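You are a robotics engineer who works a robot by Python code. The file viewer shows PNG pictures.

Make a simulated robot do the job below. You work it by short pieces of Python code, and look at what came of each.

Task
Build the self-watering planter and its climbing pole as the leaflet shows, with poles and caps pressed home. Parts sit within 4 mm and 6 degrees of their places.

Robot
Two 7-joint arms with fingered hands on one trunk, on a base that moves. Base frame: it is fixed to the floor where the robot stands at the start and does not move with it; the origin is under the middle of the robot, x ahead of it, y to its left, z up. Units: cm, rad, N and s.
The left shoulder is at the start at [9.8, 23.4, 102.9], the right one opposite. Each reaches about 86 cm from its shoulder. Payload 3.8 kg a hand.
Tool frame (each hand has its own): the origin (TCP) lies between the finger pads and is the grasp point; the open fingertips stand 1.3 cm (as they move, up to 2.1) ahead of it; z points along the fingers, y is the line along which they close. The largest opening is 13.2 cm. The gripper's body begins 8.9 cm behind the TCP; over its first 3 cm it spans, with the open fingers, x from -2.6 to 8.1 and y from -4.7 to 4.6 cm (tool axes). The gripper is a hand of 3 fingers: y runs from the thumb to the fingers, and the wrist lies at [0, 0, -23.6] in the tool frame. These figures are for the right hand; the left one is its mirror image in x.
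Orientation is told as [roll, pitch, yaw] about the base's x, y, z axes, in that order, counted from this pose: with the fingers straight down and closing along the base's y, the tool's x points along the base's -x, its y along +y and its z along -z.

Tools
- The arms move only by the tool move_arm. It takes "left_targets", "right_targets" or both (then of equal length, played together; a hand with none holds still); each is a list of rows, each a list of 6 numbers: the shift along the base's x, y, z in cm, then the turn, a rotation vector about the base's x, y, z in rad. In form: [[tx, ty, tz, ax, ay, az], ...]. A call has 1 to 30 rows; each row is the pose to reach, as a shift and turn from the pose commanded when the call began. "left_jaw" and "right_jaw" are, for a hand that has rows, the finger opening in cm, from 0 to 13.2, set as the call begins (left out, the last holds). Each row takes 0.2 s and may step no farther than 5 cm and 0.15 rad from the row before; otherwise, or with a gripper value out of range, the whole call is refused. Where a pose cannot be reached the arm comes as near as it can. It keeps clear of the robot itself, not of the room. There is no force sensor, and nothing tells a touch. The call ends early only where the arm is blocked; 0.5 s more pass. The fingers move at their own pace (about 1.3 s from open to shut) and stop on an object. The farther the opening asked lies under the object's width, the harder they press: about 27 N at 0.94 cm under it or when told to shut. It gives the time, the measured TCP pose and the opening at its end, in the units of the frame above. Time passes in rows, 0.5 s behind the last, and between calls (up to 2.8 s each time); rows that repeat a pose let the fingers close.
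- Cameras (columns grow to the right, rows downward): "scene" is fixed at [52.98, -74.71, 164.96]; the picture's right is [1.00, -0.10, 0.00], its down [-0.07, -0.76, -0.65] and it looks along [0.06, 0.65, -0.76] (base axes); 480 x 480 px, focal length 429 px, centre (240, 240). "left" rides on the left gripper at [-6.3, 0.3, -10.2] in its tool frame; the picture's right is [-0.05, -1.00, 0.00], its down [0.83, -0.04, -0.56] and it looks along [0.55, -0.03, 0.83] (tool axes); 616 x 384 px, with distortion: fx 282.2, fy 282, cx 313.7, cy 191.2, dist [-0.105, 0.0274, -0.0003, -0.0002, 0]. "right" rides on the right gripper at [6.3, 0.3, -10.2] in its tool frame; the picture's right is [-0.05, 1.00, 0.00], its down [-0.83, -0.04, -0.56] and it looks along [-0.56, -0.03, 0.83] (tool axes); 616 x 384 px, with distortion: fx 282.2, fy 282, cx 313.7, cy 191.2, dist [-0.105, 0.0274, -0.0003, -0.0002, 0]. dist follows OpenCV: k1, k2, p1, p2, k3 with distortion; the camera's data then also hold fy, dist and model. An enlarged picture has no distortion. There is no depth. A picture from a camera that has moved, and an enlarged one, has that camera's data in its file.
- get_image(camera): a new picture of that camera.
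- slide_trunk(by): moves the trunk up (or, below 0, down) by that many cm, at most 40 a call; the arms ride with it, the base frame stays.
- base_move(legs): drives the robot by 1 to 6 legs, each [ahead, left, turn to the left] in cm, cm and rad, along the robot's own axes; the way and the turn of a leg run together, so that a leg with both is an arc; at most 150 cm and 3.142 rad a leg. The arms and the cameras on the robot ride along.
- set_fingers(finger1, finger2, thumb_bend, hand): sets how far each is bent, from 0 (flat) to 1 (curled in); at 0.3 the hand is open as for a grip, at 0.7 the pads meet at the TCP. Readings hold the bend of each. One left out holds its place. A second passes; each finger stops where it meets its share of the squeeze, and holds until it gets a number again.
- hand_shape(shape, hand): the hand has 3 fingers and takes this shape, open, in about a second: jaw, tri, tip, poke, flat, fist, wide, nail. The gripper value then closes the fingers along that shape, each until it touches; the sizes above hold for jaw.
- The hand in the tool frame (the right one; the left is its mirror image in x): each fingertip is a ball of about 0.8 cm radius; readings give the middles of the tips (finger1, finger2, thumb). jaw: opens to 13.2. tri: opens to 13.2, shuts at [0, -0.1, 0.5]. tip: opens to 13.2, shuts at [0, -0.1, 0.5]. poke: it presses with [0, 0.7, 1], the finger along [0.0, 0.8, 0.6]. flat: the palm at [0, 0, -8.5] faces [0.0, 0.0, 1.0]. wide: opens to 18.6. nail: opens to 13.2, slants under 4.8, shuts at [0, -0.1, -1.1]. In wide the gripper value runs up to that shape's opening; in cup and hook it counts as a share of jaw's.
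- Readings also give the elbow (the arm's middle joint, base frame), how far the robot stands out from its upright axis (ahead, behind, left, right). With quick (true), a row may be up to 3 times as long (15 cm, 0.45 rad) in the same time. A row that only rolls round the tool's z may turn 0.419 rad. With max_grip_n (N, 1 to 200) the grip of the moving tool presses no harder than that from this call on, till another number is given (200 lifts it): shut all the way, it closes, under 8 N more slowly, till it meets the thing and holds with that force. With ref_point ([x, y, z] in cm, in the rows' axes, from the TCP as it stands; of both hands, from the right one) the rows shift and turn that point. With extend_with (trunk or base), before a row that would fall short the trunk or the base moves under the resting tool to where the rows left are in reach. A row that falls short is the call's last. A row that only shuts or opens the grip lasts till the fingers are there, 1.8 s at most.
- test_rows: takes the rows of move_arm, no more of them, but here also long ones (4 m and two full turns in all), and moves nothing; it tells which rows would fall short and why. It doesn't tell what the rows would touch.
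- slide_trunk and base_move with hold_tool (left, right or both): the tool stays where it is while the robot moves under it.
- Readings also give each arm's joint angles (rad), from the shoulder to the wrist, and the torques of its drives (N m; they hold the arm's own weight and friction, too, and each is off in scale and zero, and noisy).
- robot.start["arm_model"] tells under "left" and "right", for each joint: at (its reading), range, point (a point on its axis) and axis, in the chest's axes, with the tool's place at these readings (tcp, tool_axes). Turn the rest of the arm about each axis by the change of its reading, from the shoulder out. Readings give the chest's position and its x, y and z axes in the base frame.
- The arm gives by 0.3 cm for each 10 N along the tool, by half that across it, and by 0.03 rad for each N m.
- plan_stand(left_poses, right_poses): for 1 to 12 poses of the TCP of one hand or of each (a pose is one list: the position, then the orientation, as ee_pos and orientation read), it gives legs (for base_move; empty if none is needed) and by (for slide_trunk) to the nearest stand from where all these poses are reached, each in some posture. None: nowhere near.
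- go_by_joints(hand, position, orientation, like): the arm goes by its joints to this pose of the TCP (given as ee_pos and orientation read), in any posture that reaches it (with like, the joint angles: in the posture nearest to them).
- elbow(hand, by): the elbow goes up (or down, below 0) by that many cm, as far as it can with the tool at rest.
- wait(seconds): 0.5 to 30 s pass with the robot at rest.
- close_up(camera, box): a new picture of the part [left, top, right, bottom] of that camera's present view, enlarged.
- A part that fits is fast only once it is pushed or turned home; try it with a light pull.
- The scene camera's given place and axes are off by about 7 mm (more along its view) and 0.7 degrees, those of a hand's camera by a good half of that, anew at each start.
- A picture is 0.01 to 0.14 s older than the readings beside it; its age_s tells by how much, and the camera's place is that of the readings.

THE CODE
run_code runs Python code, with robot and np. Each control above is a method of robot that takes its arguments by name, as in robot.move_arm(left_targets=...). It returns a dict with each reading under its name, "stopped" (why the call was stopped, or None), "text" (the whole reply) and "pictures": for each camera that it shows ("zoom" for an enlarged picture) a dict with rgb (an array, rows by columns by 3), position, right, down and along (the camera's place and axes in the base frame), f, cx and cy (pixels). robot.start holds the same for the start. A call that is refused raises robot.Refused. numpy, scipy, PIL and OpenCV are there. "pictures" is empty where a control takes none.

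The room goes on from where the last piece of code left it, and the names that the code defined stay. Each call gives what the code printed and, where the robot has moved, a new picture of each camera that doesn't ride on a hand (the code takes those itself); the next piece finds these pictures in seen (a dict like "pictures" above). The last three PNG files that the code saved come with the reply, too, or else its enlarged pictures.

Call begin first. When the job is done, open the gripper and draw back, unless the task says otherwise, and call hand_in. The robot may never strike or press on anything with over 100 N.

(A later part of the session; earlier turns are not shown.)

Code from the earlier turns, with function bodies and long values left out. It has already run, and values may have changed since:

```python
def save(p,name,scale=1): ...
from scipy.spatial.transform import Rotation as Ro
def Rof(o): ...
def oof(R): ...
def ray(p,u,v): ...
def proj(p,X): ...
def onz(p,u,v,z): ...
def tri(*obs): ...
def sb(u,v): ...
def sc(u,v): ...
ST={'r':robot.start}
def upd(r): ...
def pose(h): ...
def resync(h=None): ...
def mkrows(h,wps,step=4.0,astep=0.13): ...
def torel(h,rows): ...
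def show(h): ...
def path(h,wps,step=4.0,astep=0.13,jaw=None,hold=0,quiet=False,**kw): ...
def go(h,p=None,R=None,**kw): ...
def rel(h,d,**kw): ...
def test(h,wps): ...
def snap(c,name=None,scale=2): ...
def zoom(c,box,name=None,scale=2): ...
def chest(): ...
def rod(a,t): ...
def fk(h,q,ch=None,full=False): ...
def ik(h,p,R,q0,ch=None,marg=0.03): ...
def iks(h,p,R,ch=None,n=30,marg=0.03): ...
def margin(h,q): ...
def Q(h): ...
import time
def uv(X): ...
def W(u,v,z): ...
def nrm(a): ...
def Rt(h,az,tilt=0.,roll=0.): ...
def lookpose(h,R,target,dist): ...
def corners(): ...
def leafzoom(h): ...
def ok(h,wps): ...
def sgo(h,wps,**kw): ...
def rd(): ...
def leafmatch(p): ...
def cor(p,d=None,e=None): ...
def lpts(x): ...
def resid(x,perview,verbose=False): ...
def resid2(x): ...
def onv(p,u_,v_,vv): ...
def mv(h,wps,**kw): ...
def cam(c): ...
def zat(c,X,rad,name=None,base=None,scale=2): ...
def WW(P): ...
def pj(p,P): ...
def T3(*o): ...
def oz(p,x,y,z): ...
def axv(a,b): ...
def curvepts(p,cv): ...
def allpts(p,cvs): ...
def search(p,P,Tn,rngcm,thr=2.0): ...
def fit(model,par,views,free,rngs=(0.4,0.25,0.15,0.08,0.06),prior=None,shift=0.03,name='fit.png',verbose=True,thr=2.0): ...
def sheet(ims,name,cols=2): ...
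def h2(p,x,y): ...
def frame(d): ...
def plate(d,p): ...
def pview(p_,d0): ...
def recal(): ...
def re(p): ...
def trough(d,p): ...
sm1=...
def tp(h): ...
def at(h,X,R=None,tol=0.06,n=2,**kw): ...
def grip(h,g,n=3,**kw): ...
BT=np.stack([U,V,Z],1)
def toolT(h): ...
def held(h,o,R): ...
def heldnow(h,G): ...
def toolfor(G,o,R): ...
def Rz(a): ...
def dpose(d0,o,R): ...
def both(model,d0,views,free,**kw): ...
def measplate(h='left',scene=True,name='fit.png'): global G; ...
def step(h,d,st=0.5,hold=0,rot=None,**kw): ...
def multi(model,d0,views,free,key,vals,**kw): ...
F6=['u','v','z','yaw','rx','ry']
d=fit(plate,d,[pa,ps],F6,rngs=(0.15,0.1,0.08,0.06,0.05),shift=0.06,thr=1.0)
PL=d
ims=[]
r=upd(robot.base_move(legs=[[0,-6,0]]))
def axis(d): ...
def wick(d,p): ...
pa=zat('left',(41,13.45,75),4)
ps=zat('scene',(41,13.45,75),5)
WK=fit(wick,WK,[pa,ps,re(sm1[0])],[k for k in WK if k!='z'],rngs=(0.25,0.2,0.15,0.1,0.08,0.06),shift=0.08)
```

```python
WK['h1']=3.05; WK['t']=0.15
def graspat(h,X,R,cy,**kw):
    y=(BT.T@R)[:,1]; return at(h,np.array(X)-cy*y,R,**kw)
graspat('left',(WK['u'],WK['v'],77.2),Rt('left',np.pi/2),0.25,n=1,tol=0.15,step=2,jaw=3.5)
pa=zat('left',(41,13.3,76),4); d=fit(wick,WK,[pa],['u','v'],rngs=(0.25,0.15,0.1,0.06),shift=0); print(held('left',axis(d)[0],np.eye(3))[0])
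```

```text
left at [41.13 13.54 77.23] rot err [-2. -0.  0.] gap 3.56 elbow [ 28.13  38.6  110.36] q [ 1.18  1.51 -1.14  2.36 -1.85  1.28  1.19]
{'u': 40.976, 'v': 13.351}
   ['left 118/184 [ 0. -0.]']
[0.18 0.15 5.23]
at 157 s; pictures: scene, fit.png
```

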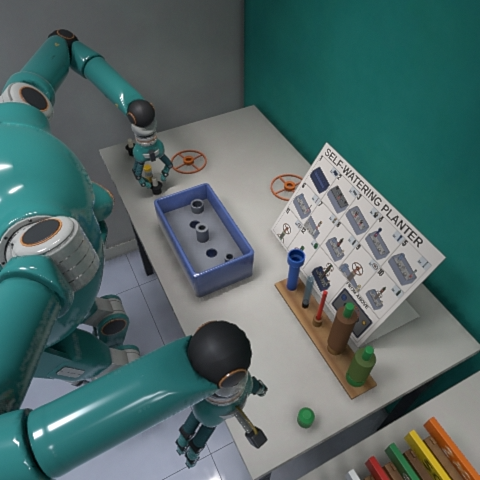

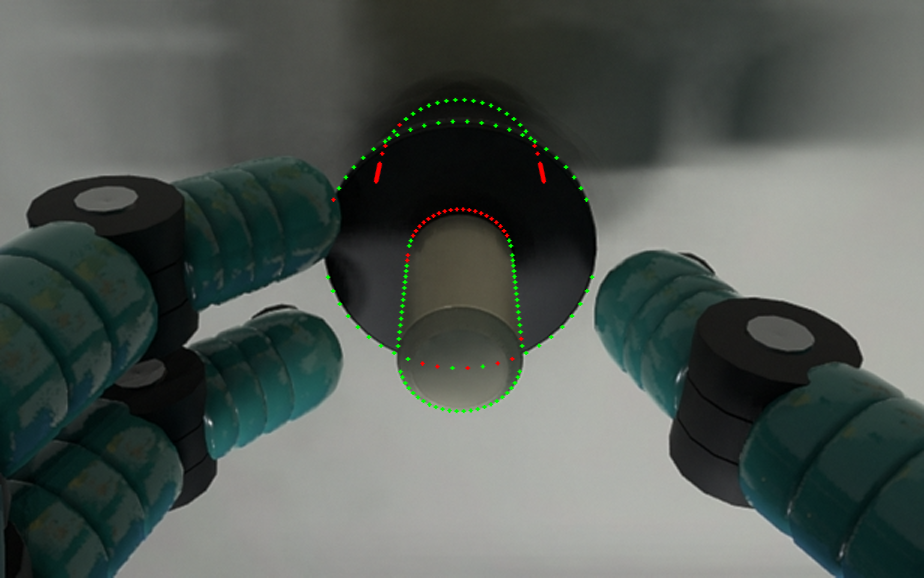

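```python
resync('left'); step('left',(0.05,-0.15,0))
grip('left',0,n=6,max_grip_n=12)
step('left',(0,0,3),st=1)
FA=['u','v','z','au','av']
pa=zat('left',(41,13.3,79),4); ps=zat('scene',(41,13.3,78),5)
d=dict(WK,z=tp('left')[2]-5.2,au=0,av=0,u=tp('left')[0]-0.25,v=tp('left')[1])
d=fit(wick,d,[pa,ps],FA,rngs=(0.3,0.2,0.15,0.1,0.08,0.06),shift=0.06); print(held('left',axis(d)[0],np.eye(3))[0])
```

```text
left tcp [40.91 13.45 77.25] lag [-0.26  0.06  0.02] rot [-0.  2. -0.] gap 3.56 tau [9.24, 6.0, 5.17, 0.79, 0.02, 0.15, 0.09]
gap 0.75 tips [[-1.15, 1.01, 0.45], [1.15, 1.09, 0.54], [0.03, -1.08, 0.34]] tcp [41.01 13.27 77.2 ] 
left tcp [41.2  13.24 80.17] lag [ 0.02 -0.15 -0.06] rot [0. 0. 0.] gap 0.75 tau [8.17, 7.02, 5.21, 0.25, 0.01, 0.0, 0.01]
{'u': 40.896, 'v': 13.314, 'z': 75.15, 'au': -0.049, 'av': -0.026}
   ['left 89/184 [0.03 0.01]', 'scene 94/184 [-0.02 -0.01]']
[-0.09  0.3   5.02]
at 161 s; pictures: scene, fit.png
```

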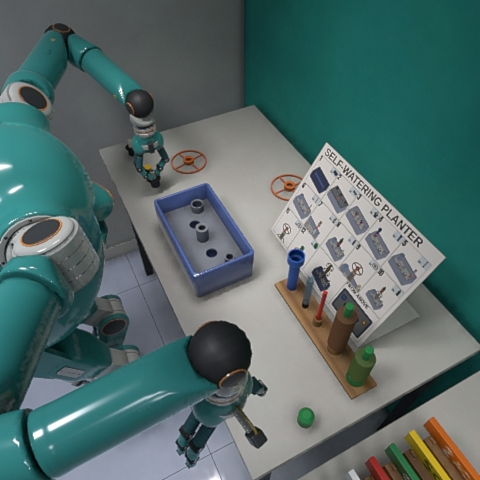

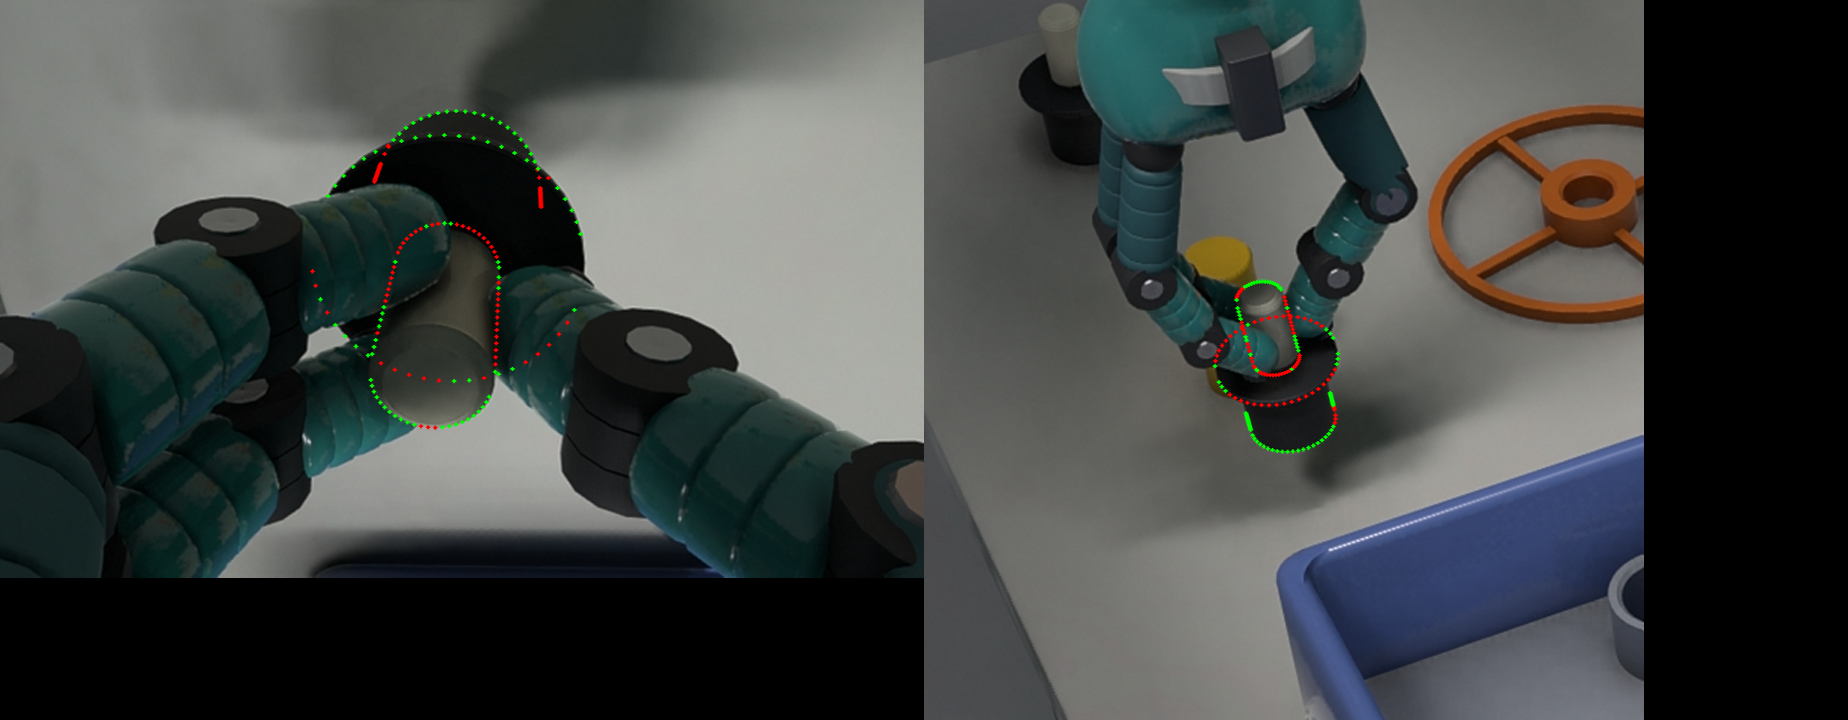

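```python
def Rax(a):
    a=nrm(a); v_=np.cross([0,0,1.],a); s=np.linalg.norm(v_)
    return np.eye(3) if s<1e-9 else Ro.from_rotvec(v_/s*np.arcsin(s)).as_matrix()
def heldA(h,d):
    o,a=axis(d); p,R=toolT(h); return R.T@(o-p),R.T@a
def nowA(h,GA,d0):
    p,R=toolT(h); o=p+R@GA[0]; a=R@GA[1]; return dict(d0,u=o[0],v=o[1],z=o[2],au=a[0]/a[2],av=a[1]/a[2])
def toolA(GA,o,Rnom):
    Rn=BT.T@Rnom; Rr=Rax(Rn@GA[1]).T@Rn; return np.array(o)-Rr@GA[0],BT@Rr
def PP(x,y,z): o,R=frame(PL); return o+R@np.array([x,y,z],float)
def anchor(p,model=None,d0=None,verbose=True):
    model=plate if model is None else model; d0=PL if d0 is None else d0
    d=fit(model,d0,[p],['u','v','z'],rngs=(0.2,0.12,0.08,0.06,0.05),shift=0,thr=1.0,prior=dict(u=.03,v=.03,z=.03),name=None,verbose=False)
    e=np.array([d[k]-d0[k] for k in 'uvz']); q=dict(p); q['position']=p['position']-W(*e)
    P,Tn=allpts(q,model(d0,q)); e2,n,g,sc=search(q,P,Tn,0.06,1.0); k=(g&(abs(((pj(q,P)-e2)*n).sum(1))/sc<0.025)).sum()
    if verbose: print('anchor',p['cam'],e,'inl',k,'/',g.sum())
    return q
GA=heldA('left',d)
step('left',(0,0,9),st=3)
HL=PP(0,5.8,0); HR=PP(0,-5.8,0); print(HL,HR)
X,R=toolA(GA,HL+[0,0,7.5],Rt('left',np.pi/2)); at('left',X,R,n=0,step=3)
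X,R=toolA(GA,HL+[0,0,0.7],Rt('left',np.pi/2)); at('left',X,R,n=0,step=1.5)
def look(h,model,d0,X,rad=6,scene=True,free=FA,prior=None,other=None,name='fit.png',anch=anchor,rngs=(0.25,0.18,0.12,0.08,0.06,0.05)):
    global GA,VW
    vs=[zat(h,X,rad)]
    if scene: vs.append(zat('scene',X,rad))
    if other: vs.append(zat(other,X,rad))
    va=[anch(p_) for p_ in vs]; VW=va
    d=fit(model,nowA(h,GA,d0),va,free,rngs=rngs,shift=0.01,prior=prior,name=name)
    e=uv(vs[0]['position']-va[0]['position']); GA=heldA(h,dict(d,u=d['u']+e[0],v=d['v']+e[1],z=d['z']+e[2]))
    return d
d=look('left',wick,WK,HL+[0,-1,2]); print(axis(d)[0]-HL)
```

```text
left tcp [41.15 13.6  89.24] lag [-0.03  0.22  0.01] rot [ 2. -2.  1.] gap 0.75 tau [8.1, 5.04, 4.83, -1.41, 0.11, 0.13, 0.02]
[45.76 -8.58 76.46] [ 46.12 -20.17  76.43]
left at [46.04 -8.55 89.12] rot err [ 3. -5.  1.] gap 0.78 elbow [ 44.17  21.4  109.2 ] q [ 1.71  0.85 -1.1   2.06 -1.55  1.66  1.58]
left at [46.27 -8.49 82.03] rot err [ 4.  3. -2.] gap 0.78 elbow [ 43.98  21.71 104.94] q [ 1.59  0.81 -1.19  2.03 -1.71  1.58  1.54]
anchor left [ 0.03 -0.04  0.12] inl 195 / 269
anchor scene [ 0.   -0.04 -0.04] inl 408 / 512
{'u': 45.861, 'v': -8.712, 'z': 77.049, 'au': 0.005, 'av': 0.013}
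   ['left 97/184 [-0. -0.]', 'scene 102/184 [ 0. -0.]']
[ 0.1  -0.13  0.59]
at 166 s; pictures: scene, fit.png
```

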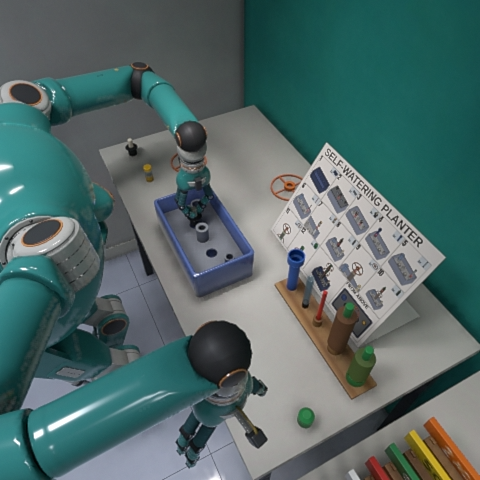

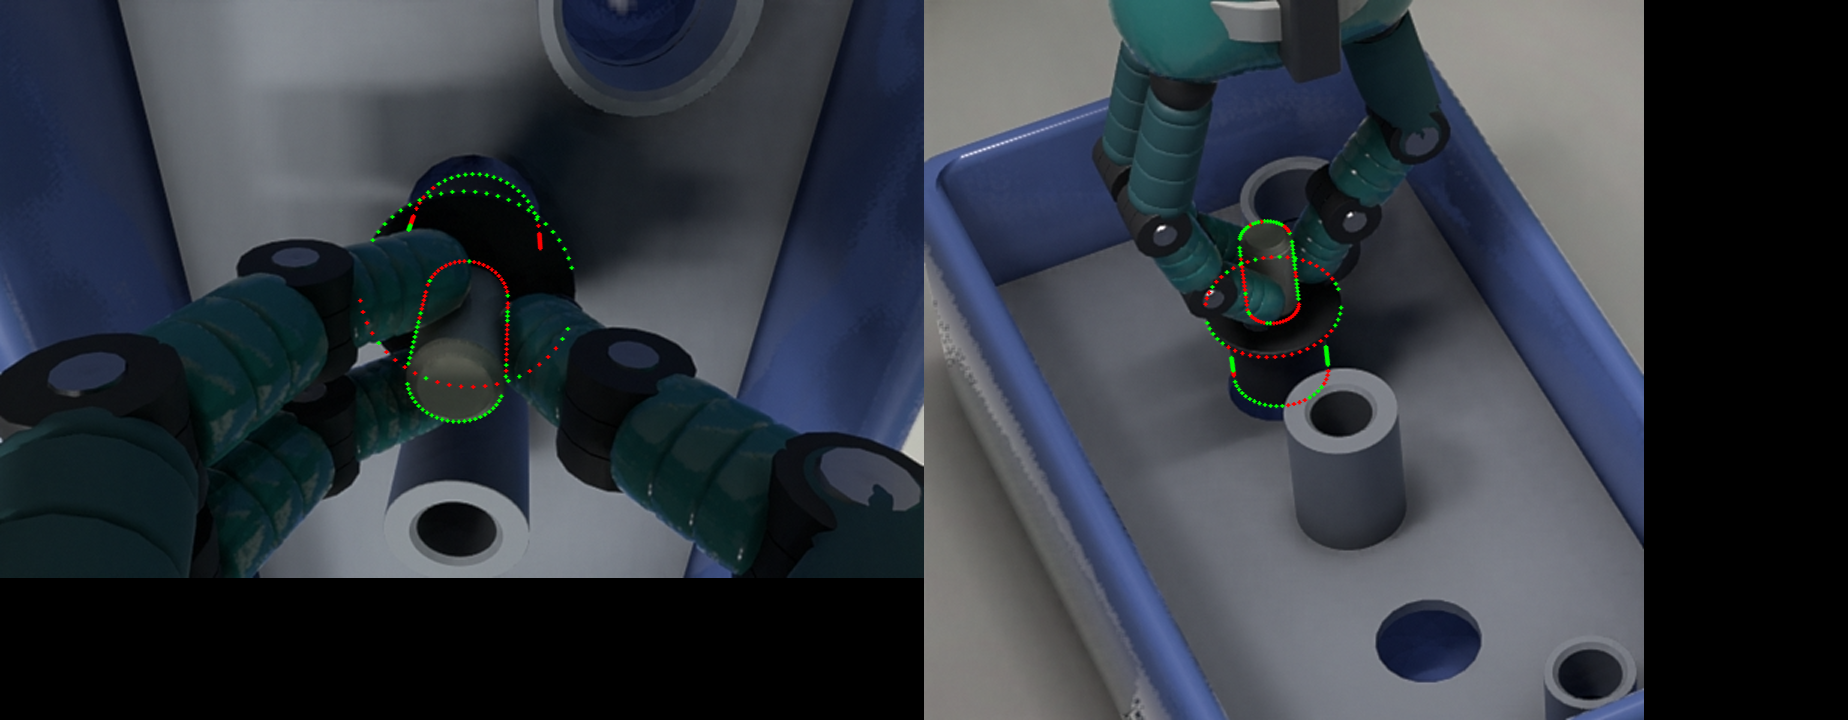

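```python
e=axis(d)[0]-HL
step('left',(-e[0],-e[1],-0.3)); d=look('left',wick,WK,HL+[0,-1,2],name=None); e=axis(d)[0]-HL; print(e)
if np.hypot(*e[:2])>0.05:
    step('left',(-e[0],-e[1],0)); d=look('left',wick,WK,HL+[0,-1,2],name=None); e=axis(d)[0]-HL; print(e)
step('left',(0,0,-e[2]-0.7),st=0.2); d=look('left',wick,WK,HL+[0,-1,2]); print(axis(d)[0]-HL)
```

```text
left tcp [46.29 -8.34 81.86] lag [0.08 0.05 0.  ] rot [ 3.  3. -2.] gap 0.78 tau [14.73, 3.08, 6.36, 0.87, 0.1, 0.0, 0.03]
anchor left [-0.02  0.01 -0.05] inl 234 / 282
anchor scene [ 0.   -0.04 -0.04] inl 408 / 506
{'u': 45.868, 'v': -8.574, 'z': 76.833, 'au': 0.005, 'av': 0.011}
   ['left 95/184 [0. 0.]', 'scene 94/184 [-0. -0.]']
[0.11 0.   0.37]
left tcp [46.33 -8.35 81.64] lag [ 0.23  0.04 -0.22] rot [-3.  7.  0.] gap 0.78 tau [14.82, 3.1, 6.3, 0.88, 0.24, -0.01, -0.01]
anchor left [-0.04 -0.03 -0.04] inl 222 / 281
anchor scene [ 0.   -0.04 -0.04] inl 406 / 513
{'u': 45.866, 'v': -8.377, 'z': 76.782, 'au': -0.008, 'av': -0.04}
   ['left 69/184 [-0.01 -0.  ]', 'scene 87/184 [ 0.01 -0.  ]']
[0.11 0.2  0.32]
left tcp [46.31 -8.45 80.57] lag [ 0.21 -0.06 -0.27] rot [-3.  7.  0.] gap 0.76 tau [14.56, 2.53, 5.92, 0.47, 0.04, 0.07, 0.11]
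anchor left [-0.    0.03 -0.03] inl 225 / 290
anchor scene [ 0.   -0.03 -0.04] inl 427 / 522
{'u': 45.633, 'v': -8.764, 'z': 75.646, 'au': 0.052, 'av': 0.042}
   ['left 94/184 [0. 0.]', 'scene 72/184 [-0.  0.]']
[-0.13 -0.19 -0.81]
at 169 s; pictures: scene, fit.png
```

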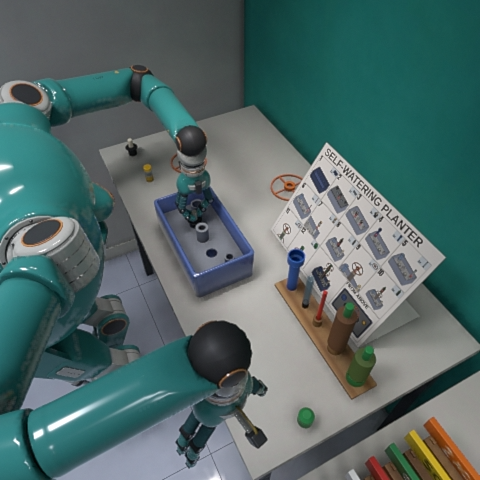

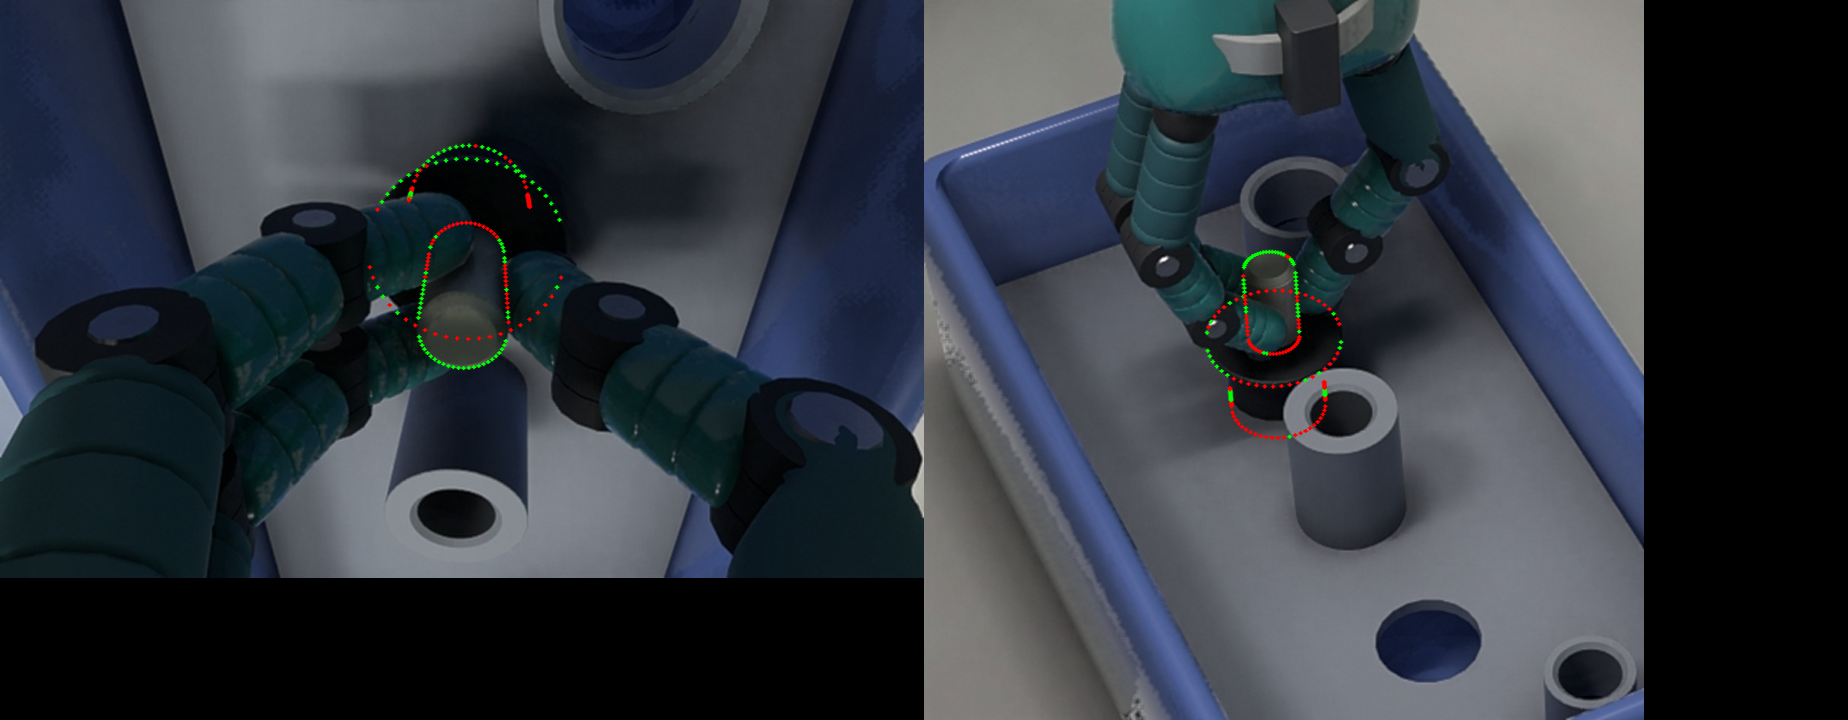

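```python
step('left',(0,0,-1.9),st=0.3)
grip('left',3.5,n=4)
step('left',(0,0,8),st=2)
pa=anchor(zat('left',HL+[0,-1,1],6)); ps=anchor(zat('scene',HL+[0,0,1],6))
def wickin(d,p): return wick(d,p)[2:]
d=fit(wickin,dict(WK,u=HL[0],v=HL[1],z=HL[2]-2.75,au=0,av=0),[pa,ps],FA,rngs=(0.25,0.18,0.12,0.08,0.06),shift=0.01); print(axis(d)[0]-HL)
```

```text
left tcp [46.27 -8.41 78.86] lag [ 0.18 -0.01 -0.08] rot [-3.  7. -1.] gap 0.76 tau [14.45, 2.21, 5.99, 0.47, 0.1, 0.0, -0.04]
gap 3.59 tips [[-1.18, 2.54, 0.52], [1.16, 2.57, 0.45], [0.06, -2.57, 0.42]] tcp [46.27 -8.42 78.86] 
left tcp [46.14 -8.54 86.88] lag [ 0.04 -0.14 -0.06] rot [-2.  4. -1.] gap 3.59 tau [15.31, 2.38, 5.97, -0.29, 0.19, 0.18, -0.03]
anchor left [0.18 0.   0.01] inl 175 / 213
anchor scene [ 0.   -0.03 -0.04] inl 433 / 503
{'u': 45.875, 'v': -8.679, 'z': 73.671, 'au': -0.004, 'av': -0.006}
   ['left 111/128 [0. 0.]', 'scene 78/128 [-0.  0.]']
[ 0.12 -0.1  -2.79]
at 174 s; pictures: scene, fit.png
```

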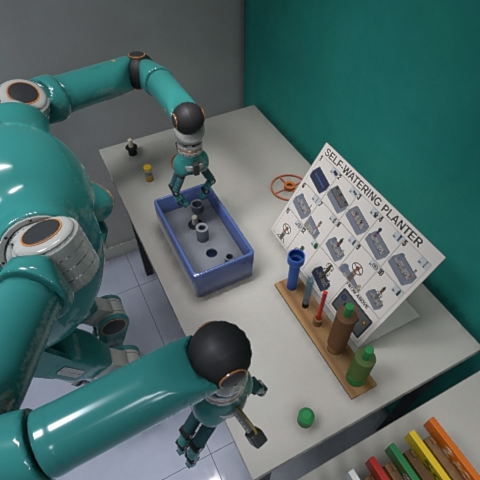

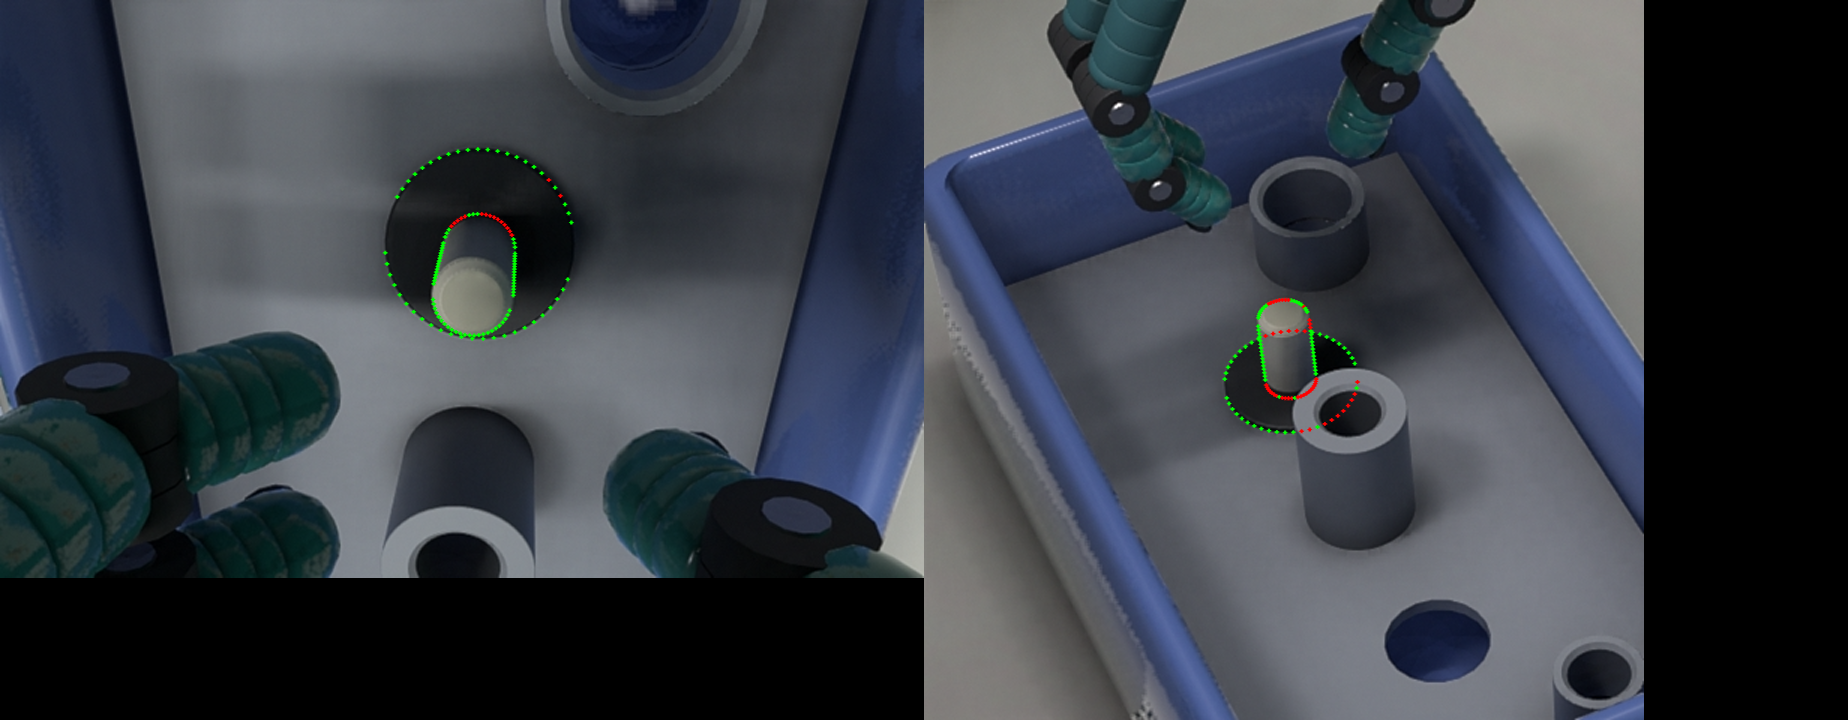

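```python
at('left',(44,10,88),Rt('left',np.pi/2),n=0)
at('left',(39.3,35.4,83),Rt('left',np.pi/2),n=0,jaw=4)
pa=zat('left',(39.3,35.4,75),4); ps=zat('scene',(39.3,35.4,75),5)
d=fit(wick,dict(WK,u=39.25,v=35.45),[pa,ps],['u','v'],rngs=(0.35,0.25,0.15,0.1,0.08,0.06),shift=0.08)
```

```text
left at [43.97 10.1  88.19] rot err [ 0.  2. -4.] gap 3.59 elbow [ 31.27  36.98 113.48] q [ 1.46  1.48 -1.01  2.34 -1.53  1.51  1.22]
left at [39.44 35.15 83.13] rot err [ 0.  2. -4.] gap 4.09 elbow [ 15.42  39.3  124.01] q [ 1.05  2.11 -1.2   2.08 -1.35  0.94  0.28]
{'u': 39.179, 'v': 35.484}
   ['left 100/184 [-0.    0.08]', 'scene 147/184 [-0.01 -0.01]']
at 177 s; pictures: scene, fit.png
```

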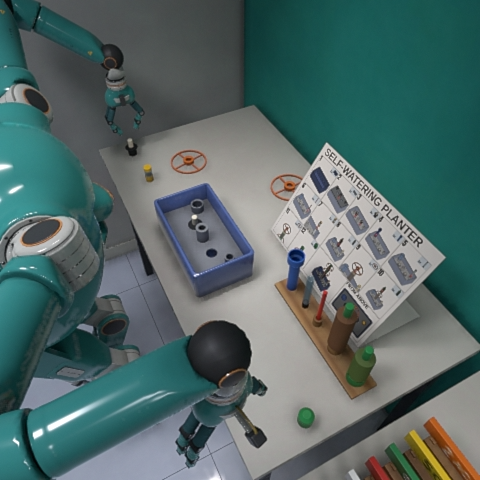

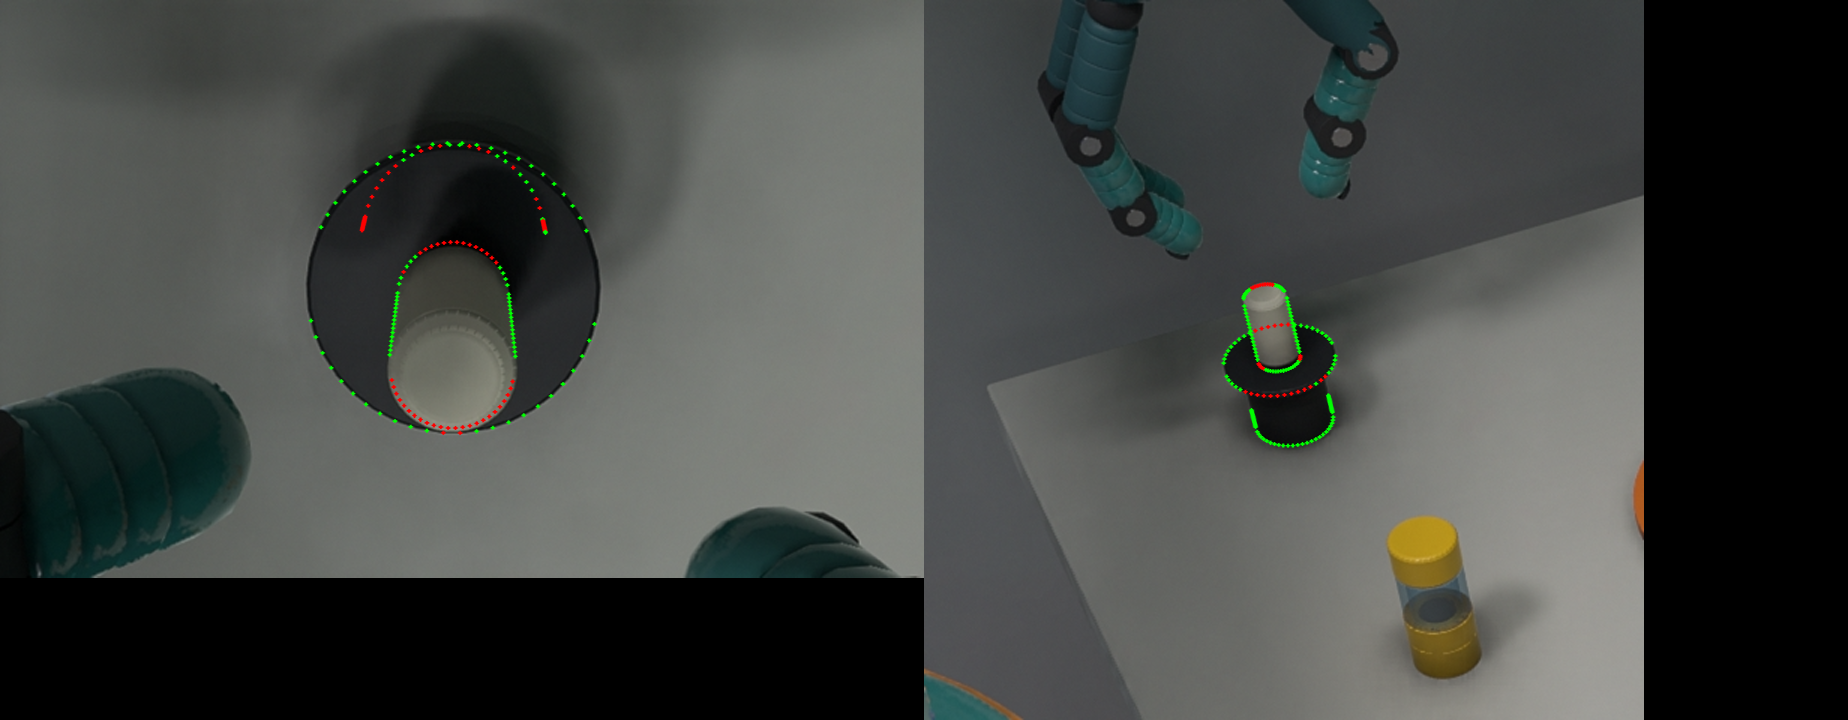

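```python
def pick(h,model,d0,zt,R,cy,jaw,force,rad=4,lookz=None,tolxy=0.5,free=('u','v')):
    graspat(h,(d0['u'],d0['v'],zt),R,cy,n=0,step=2,jaw=jaw)
    pa=zat(h,(d0['u'],d0['v'],zt-1 if lookz is None else lookz),rad); d=fit(model,d0,[pa],list(free),rngs=(0.3,0.2,0.15,0.1,0.06),shift=0)
    y=(BT.T@R)[:,1]; e=np.array([d['u'],d['v'],zt])-cy*y-tp(h); print('grasp offset',e)
    return d,e
d,e=pick('left',wick,d,77.2,Rt('left',np.pi/2),0.3,3.5,12)
```

```text
left at [39.34 35.67 76.78] rot err [-1. -3.  8.] gap 3.54 elbow [ 17.63  40.1  120.6 ] q [ 0.96  1.98 -1.25  2.03 -1.47  0.81  0.35]
{'u': 39.382, 'v': 35.118}
   ['left 103/184 [-0.  0.]']
grasp offset [ 0.34 -0.56  0.42]
at 178 s; pictures: scene, fit.png
```

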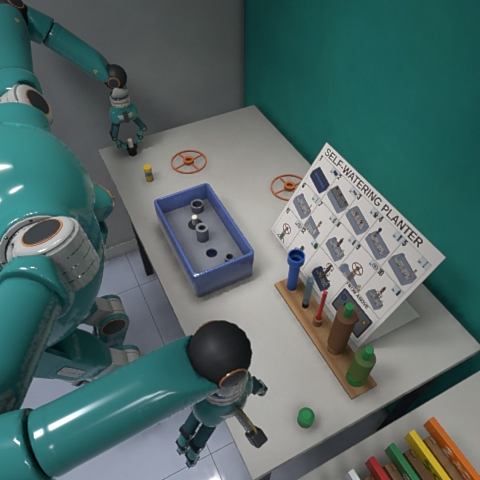

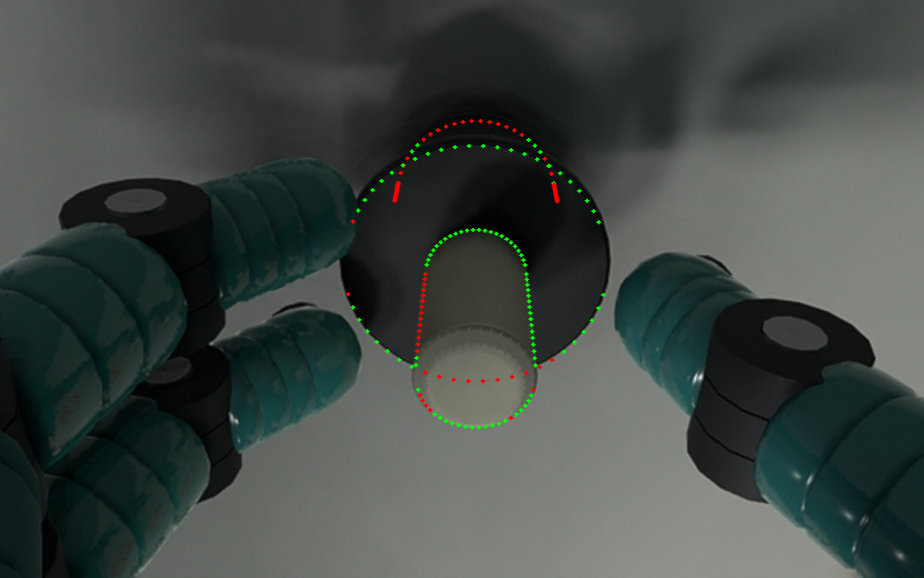

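```python
rd(); print(tp('left'),ST['r']['trunk travel left (down, up)'],ST['r']['robot x, y, heading'])
pa=zat('left',(39.3,35.4,76),4); ps=zat('scene',(39.3,35.4,75),5)
d1=fit(wick,d,[pa],['u','v','z'],rngs=(0.35,0.25,0.15,0.1,0.08,0.06),shift=0,name='a.png')
d2=fit(wick,dict(WK,u=39.2,v=35.48),[ps],['u','v'],rngs=(0.35,0.25,0.15,0.1,0.08,0.06),shift=0)
print(held('left',axis(d1)[0],np.eye(3))[0])
```

```text
[39.3  35.63 76.82] [-41.1, 7.0] [10.97, -11.12, 0.343]
{'u': 39.382, 'v': 35.129, 'z': 72.022}
   ['left 105/184 [-0.  0.]']
{'u': 39.171, 'v': 35.503}
   ['scene 131/184 [-0.  0.]']
[ 0.5  -0.06  4.8 ]
at 179 s; pictures: scene, a.png, fit.png
```

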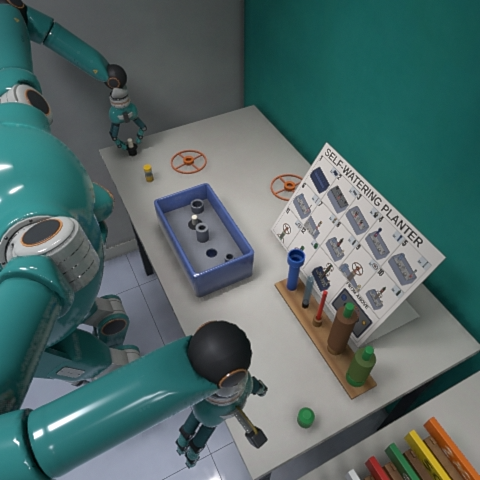

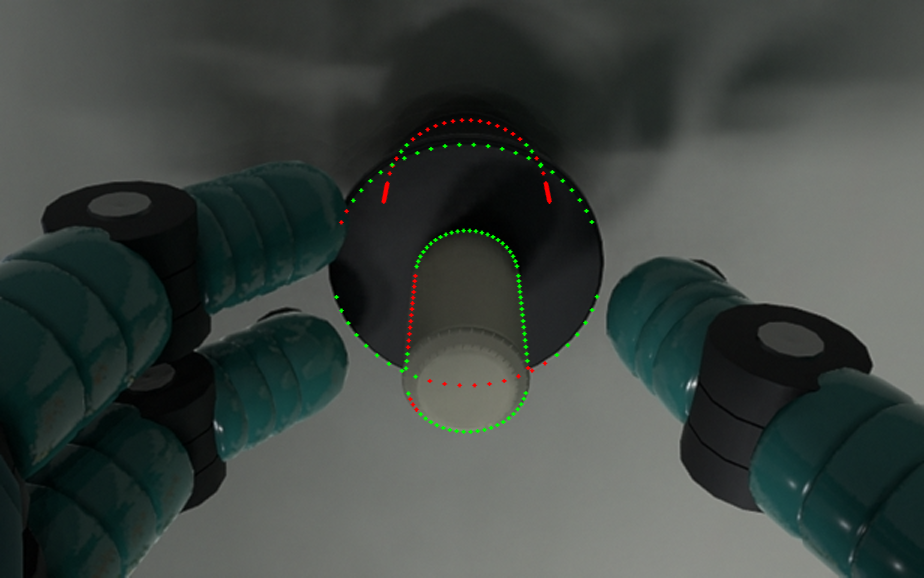

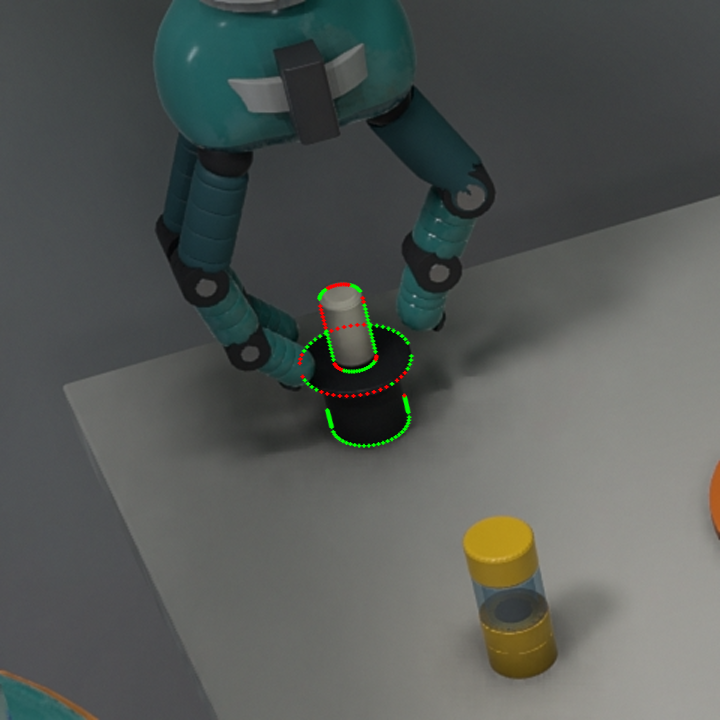

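```python
def wick(d,p):
    o,a=axis(d)
    return [('c',o+a*0.08,a,d['r0'],'front'),('s',o+a*0.15,o+a*1.0,d['r0']),('c',o+a*d['h1'],a,d['r1'],'back'),('c',o+a*(d['h1']-d['t']),a,d['r1'],'front'),('c',o+a*d['h3'],a,d['r2'],'front'),('s',o+a*d['h3'],o+a*(d['h2']-0.2),d['r2']),('c',o+a*(d['h2']-0.1),a,d['r2']-0.03,'back')]
WK['h3']=3.12; WK['t']=0.1; WK['h1']=3.02
d1=multi(wick,dict(WK,u=39.3,v=35.45),[pa],['u','v','z'],None,[dict(z=z_,v=v_) for z_ in (72,72.2) for v_ in (35.2,35.4,35.55)],rngs=(0.15,0.1,0.08,0.06),shift=0)
d1=fit(wick,d1,[pa],['u','v','z'],rngs=(0.08,0.06),shift=0); print(held('left',axis(d1)[0],np.eye(3))[0])
```

```text
{'z': 72, 'v': 35.2} 136
{'z': 72, 'v': 35.4} 136
{'z': 72, 'v': 35.55} 68
{'z': 72.2, 'v': 35.2} 124
{'z': 72.2, 'v': 35.4} 136
{'z': 72.2, 'v': 35.55} 135
{'u': 39.353, 'v': 35.348, 'z': 72.284}
   ['left 126/184 [ 0. -0.]']
[ 0.28 -0.04  4.54]
at 179 s; pictures: fit.png
```

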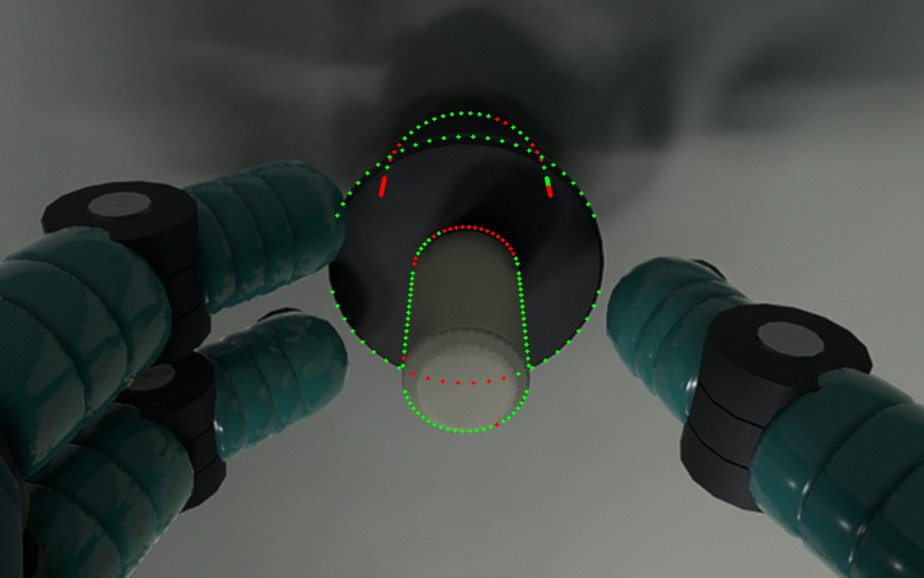

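```python
resync('left'); step('left',(0.34,-0.28,0.6))
grip('left',0,n=6,max_grip_n=12)
step('left',(0,0,3),st=1)
pa=zat('left',(39.3,35.4,79),4); ps=zat('scene',(39.3,35.4,78),5)
d=dict(WK,z=75.1,au=-0.04,av=0,u=39.3,v=35.4)
d=fit(wick,d,[pa,ps],FA,rngs=(0.3,0.2,0.15,0.1,0.08,0.06),shift=0.1); GA=heldA('left',d); print(GA)
```

```text
left tcp [39.61 35.19 77.57] lag [-0.03 -0.16  0.15] rot [0. 0. 0.] gap 3.56 tau [5.67, 10.71, 4.85, -1.81, 0.08, 0.15, 0.01]
gap 0.44 tips [[-1.25, 0.89, 0.45], [1.31, 0.91, 0.47], [0.01, -1.27, 0.35]] tcp [39.61 35.21 77.55] 
left tcp [39.75 35.32 80.45] lag [ 0.11 -0.03  0.03] rot [0. 0. 0.] gap 0.44 tau [5.86, 9.47, 4.8, -1.79, 0.19, 0.18, -0.03]
{'u': 39.739, 'v': 35.287, 'z': 75.104, 'au': -0.146, 'av': 0.036}
   ['left 53/184 [ 0.01 -0.02]', 'scene 63/184 [-0.02 -0.05]']
(array([0.03, 0.03, 5.35]), array([-0.04,  0.14, -0.99]))
at 183 s; pictures: scene, fit.png
```

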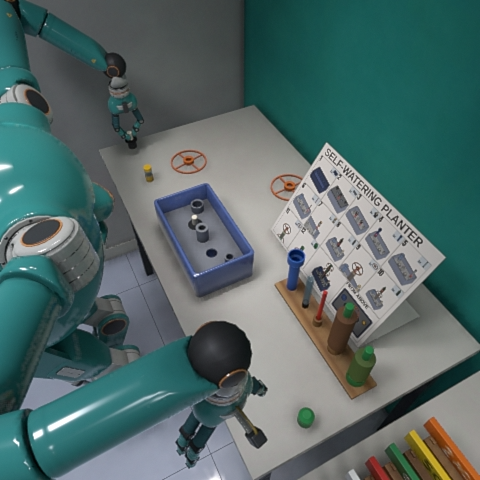

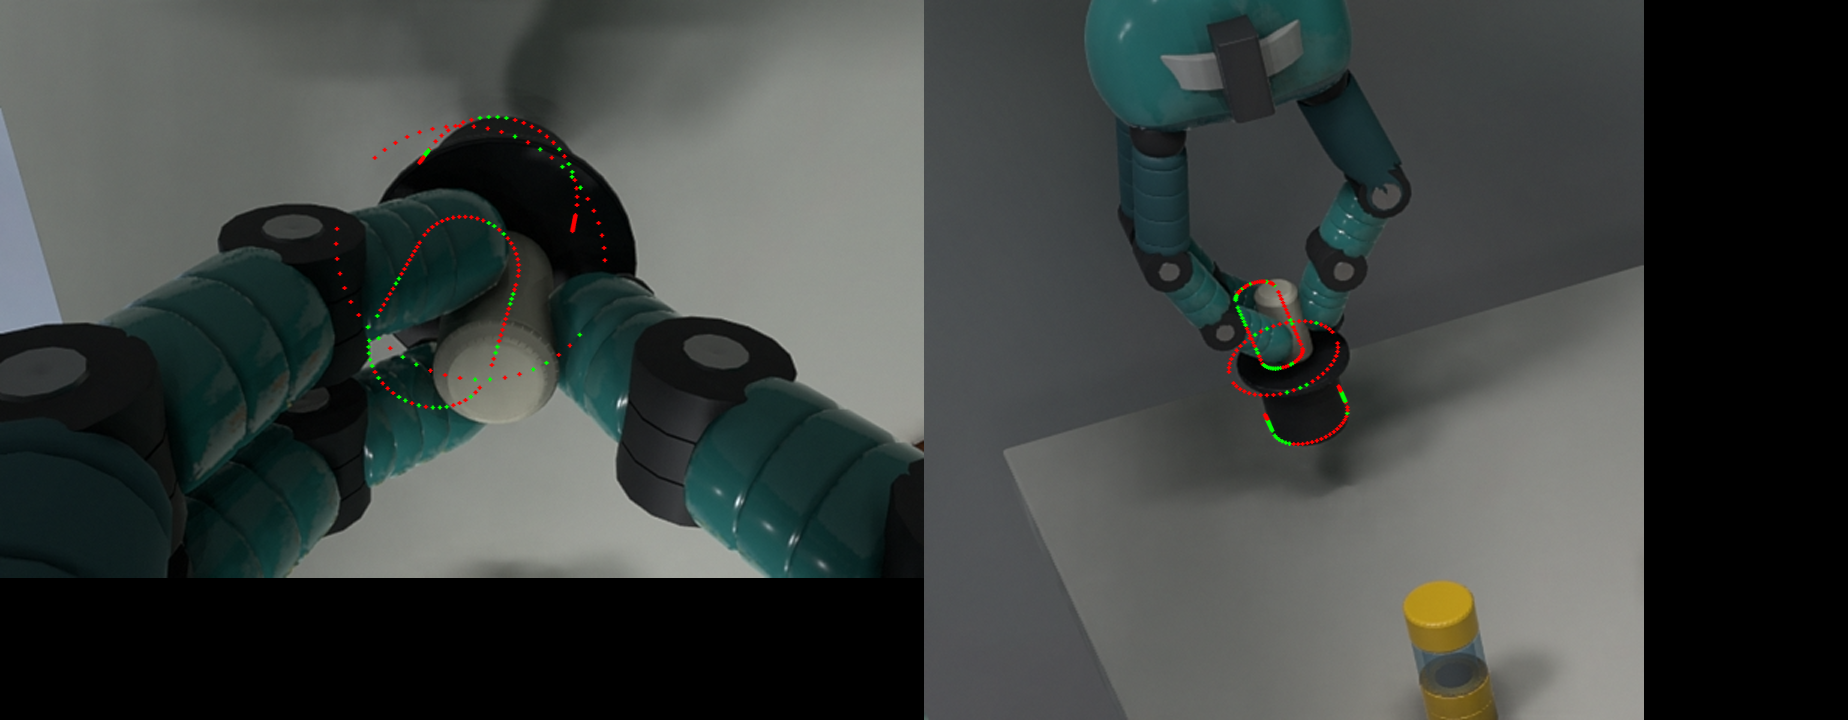

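```python
def score(model,d,views):
    s_=0
    for p_ in views:
        P,Tn=allpts(p_,model(d,p_)); e,n,g,sc=search(p_,P,Tn,0.06,1.5); r=abs(((pj(p_,P)-e)*n).sum(1))/sc; s_+=(g*np.exp(-0.5*(r/0.025)**2)).sum()
    return s_
def rfit(model,d0,views,free,sig=None,n=8,rngs=(0.25,0.15,0.1,0.06),shift=0.01,prior=None,name='fit.png',verbose=True):
    rg=np.random.default_rng(1); sig=sig or dict(u=.15,v=.15,z=.15,au=.015,av=.015); res=[]
    for i in range(n):
        dd=dict(d0)
        for k in free:
            if i and k in sig and not (prior and k in prior): dd[k]=d0[k]+sig[k]*rg.normal()
        dd=fit(model,dd,views,free,rngs=rngs,shift=shift,prior=prior,name=None,verbose=False)
        res.append((score(model,dd,views) if shift<=0.02 else sum(score(model,fit(model,dd,[p_],['u','v'],rngs=(0.1,),shift=0,name=None,verbose=False),[p_]) for p_ in views),dd))
    res.sort(key=lambda a:-a[0])
    if verbose: print('scores',[int(a[0]) for a in res])
    return fit(model,res[0][1],views,free,rngs=(0.1,0.07,0.05),shift=shift,prior=prior,name=name,verbose=verbose)
t0=time.time()
d=rfit(wick,dict(WK,z=75.2,au=-0.03,av=0,u=39.7,v=35.3),[pa,ps],FA,shift=0.1); GA=heldA('left',d); print(GA,time.time()-t0)
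```

```text
scores [184, 184, 184, 184, 170, 125, 122, 117]
{'u': 39.789, 'v': 35.401, 'z': 75.045, 'au': -0.014, 'av': -0.011}
   ['left 100/184 [0.05 0.06]', 'scene 101/184 [-0.09  0.06]']
(array([-0.08, -0.02,  5.4 ]), array([ 0.01,  0.01, -1.  ])) 30.164543390274048
at 183 s; pictures: fit.png
```

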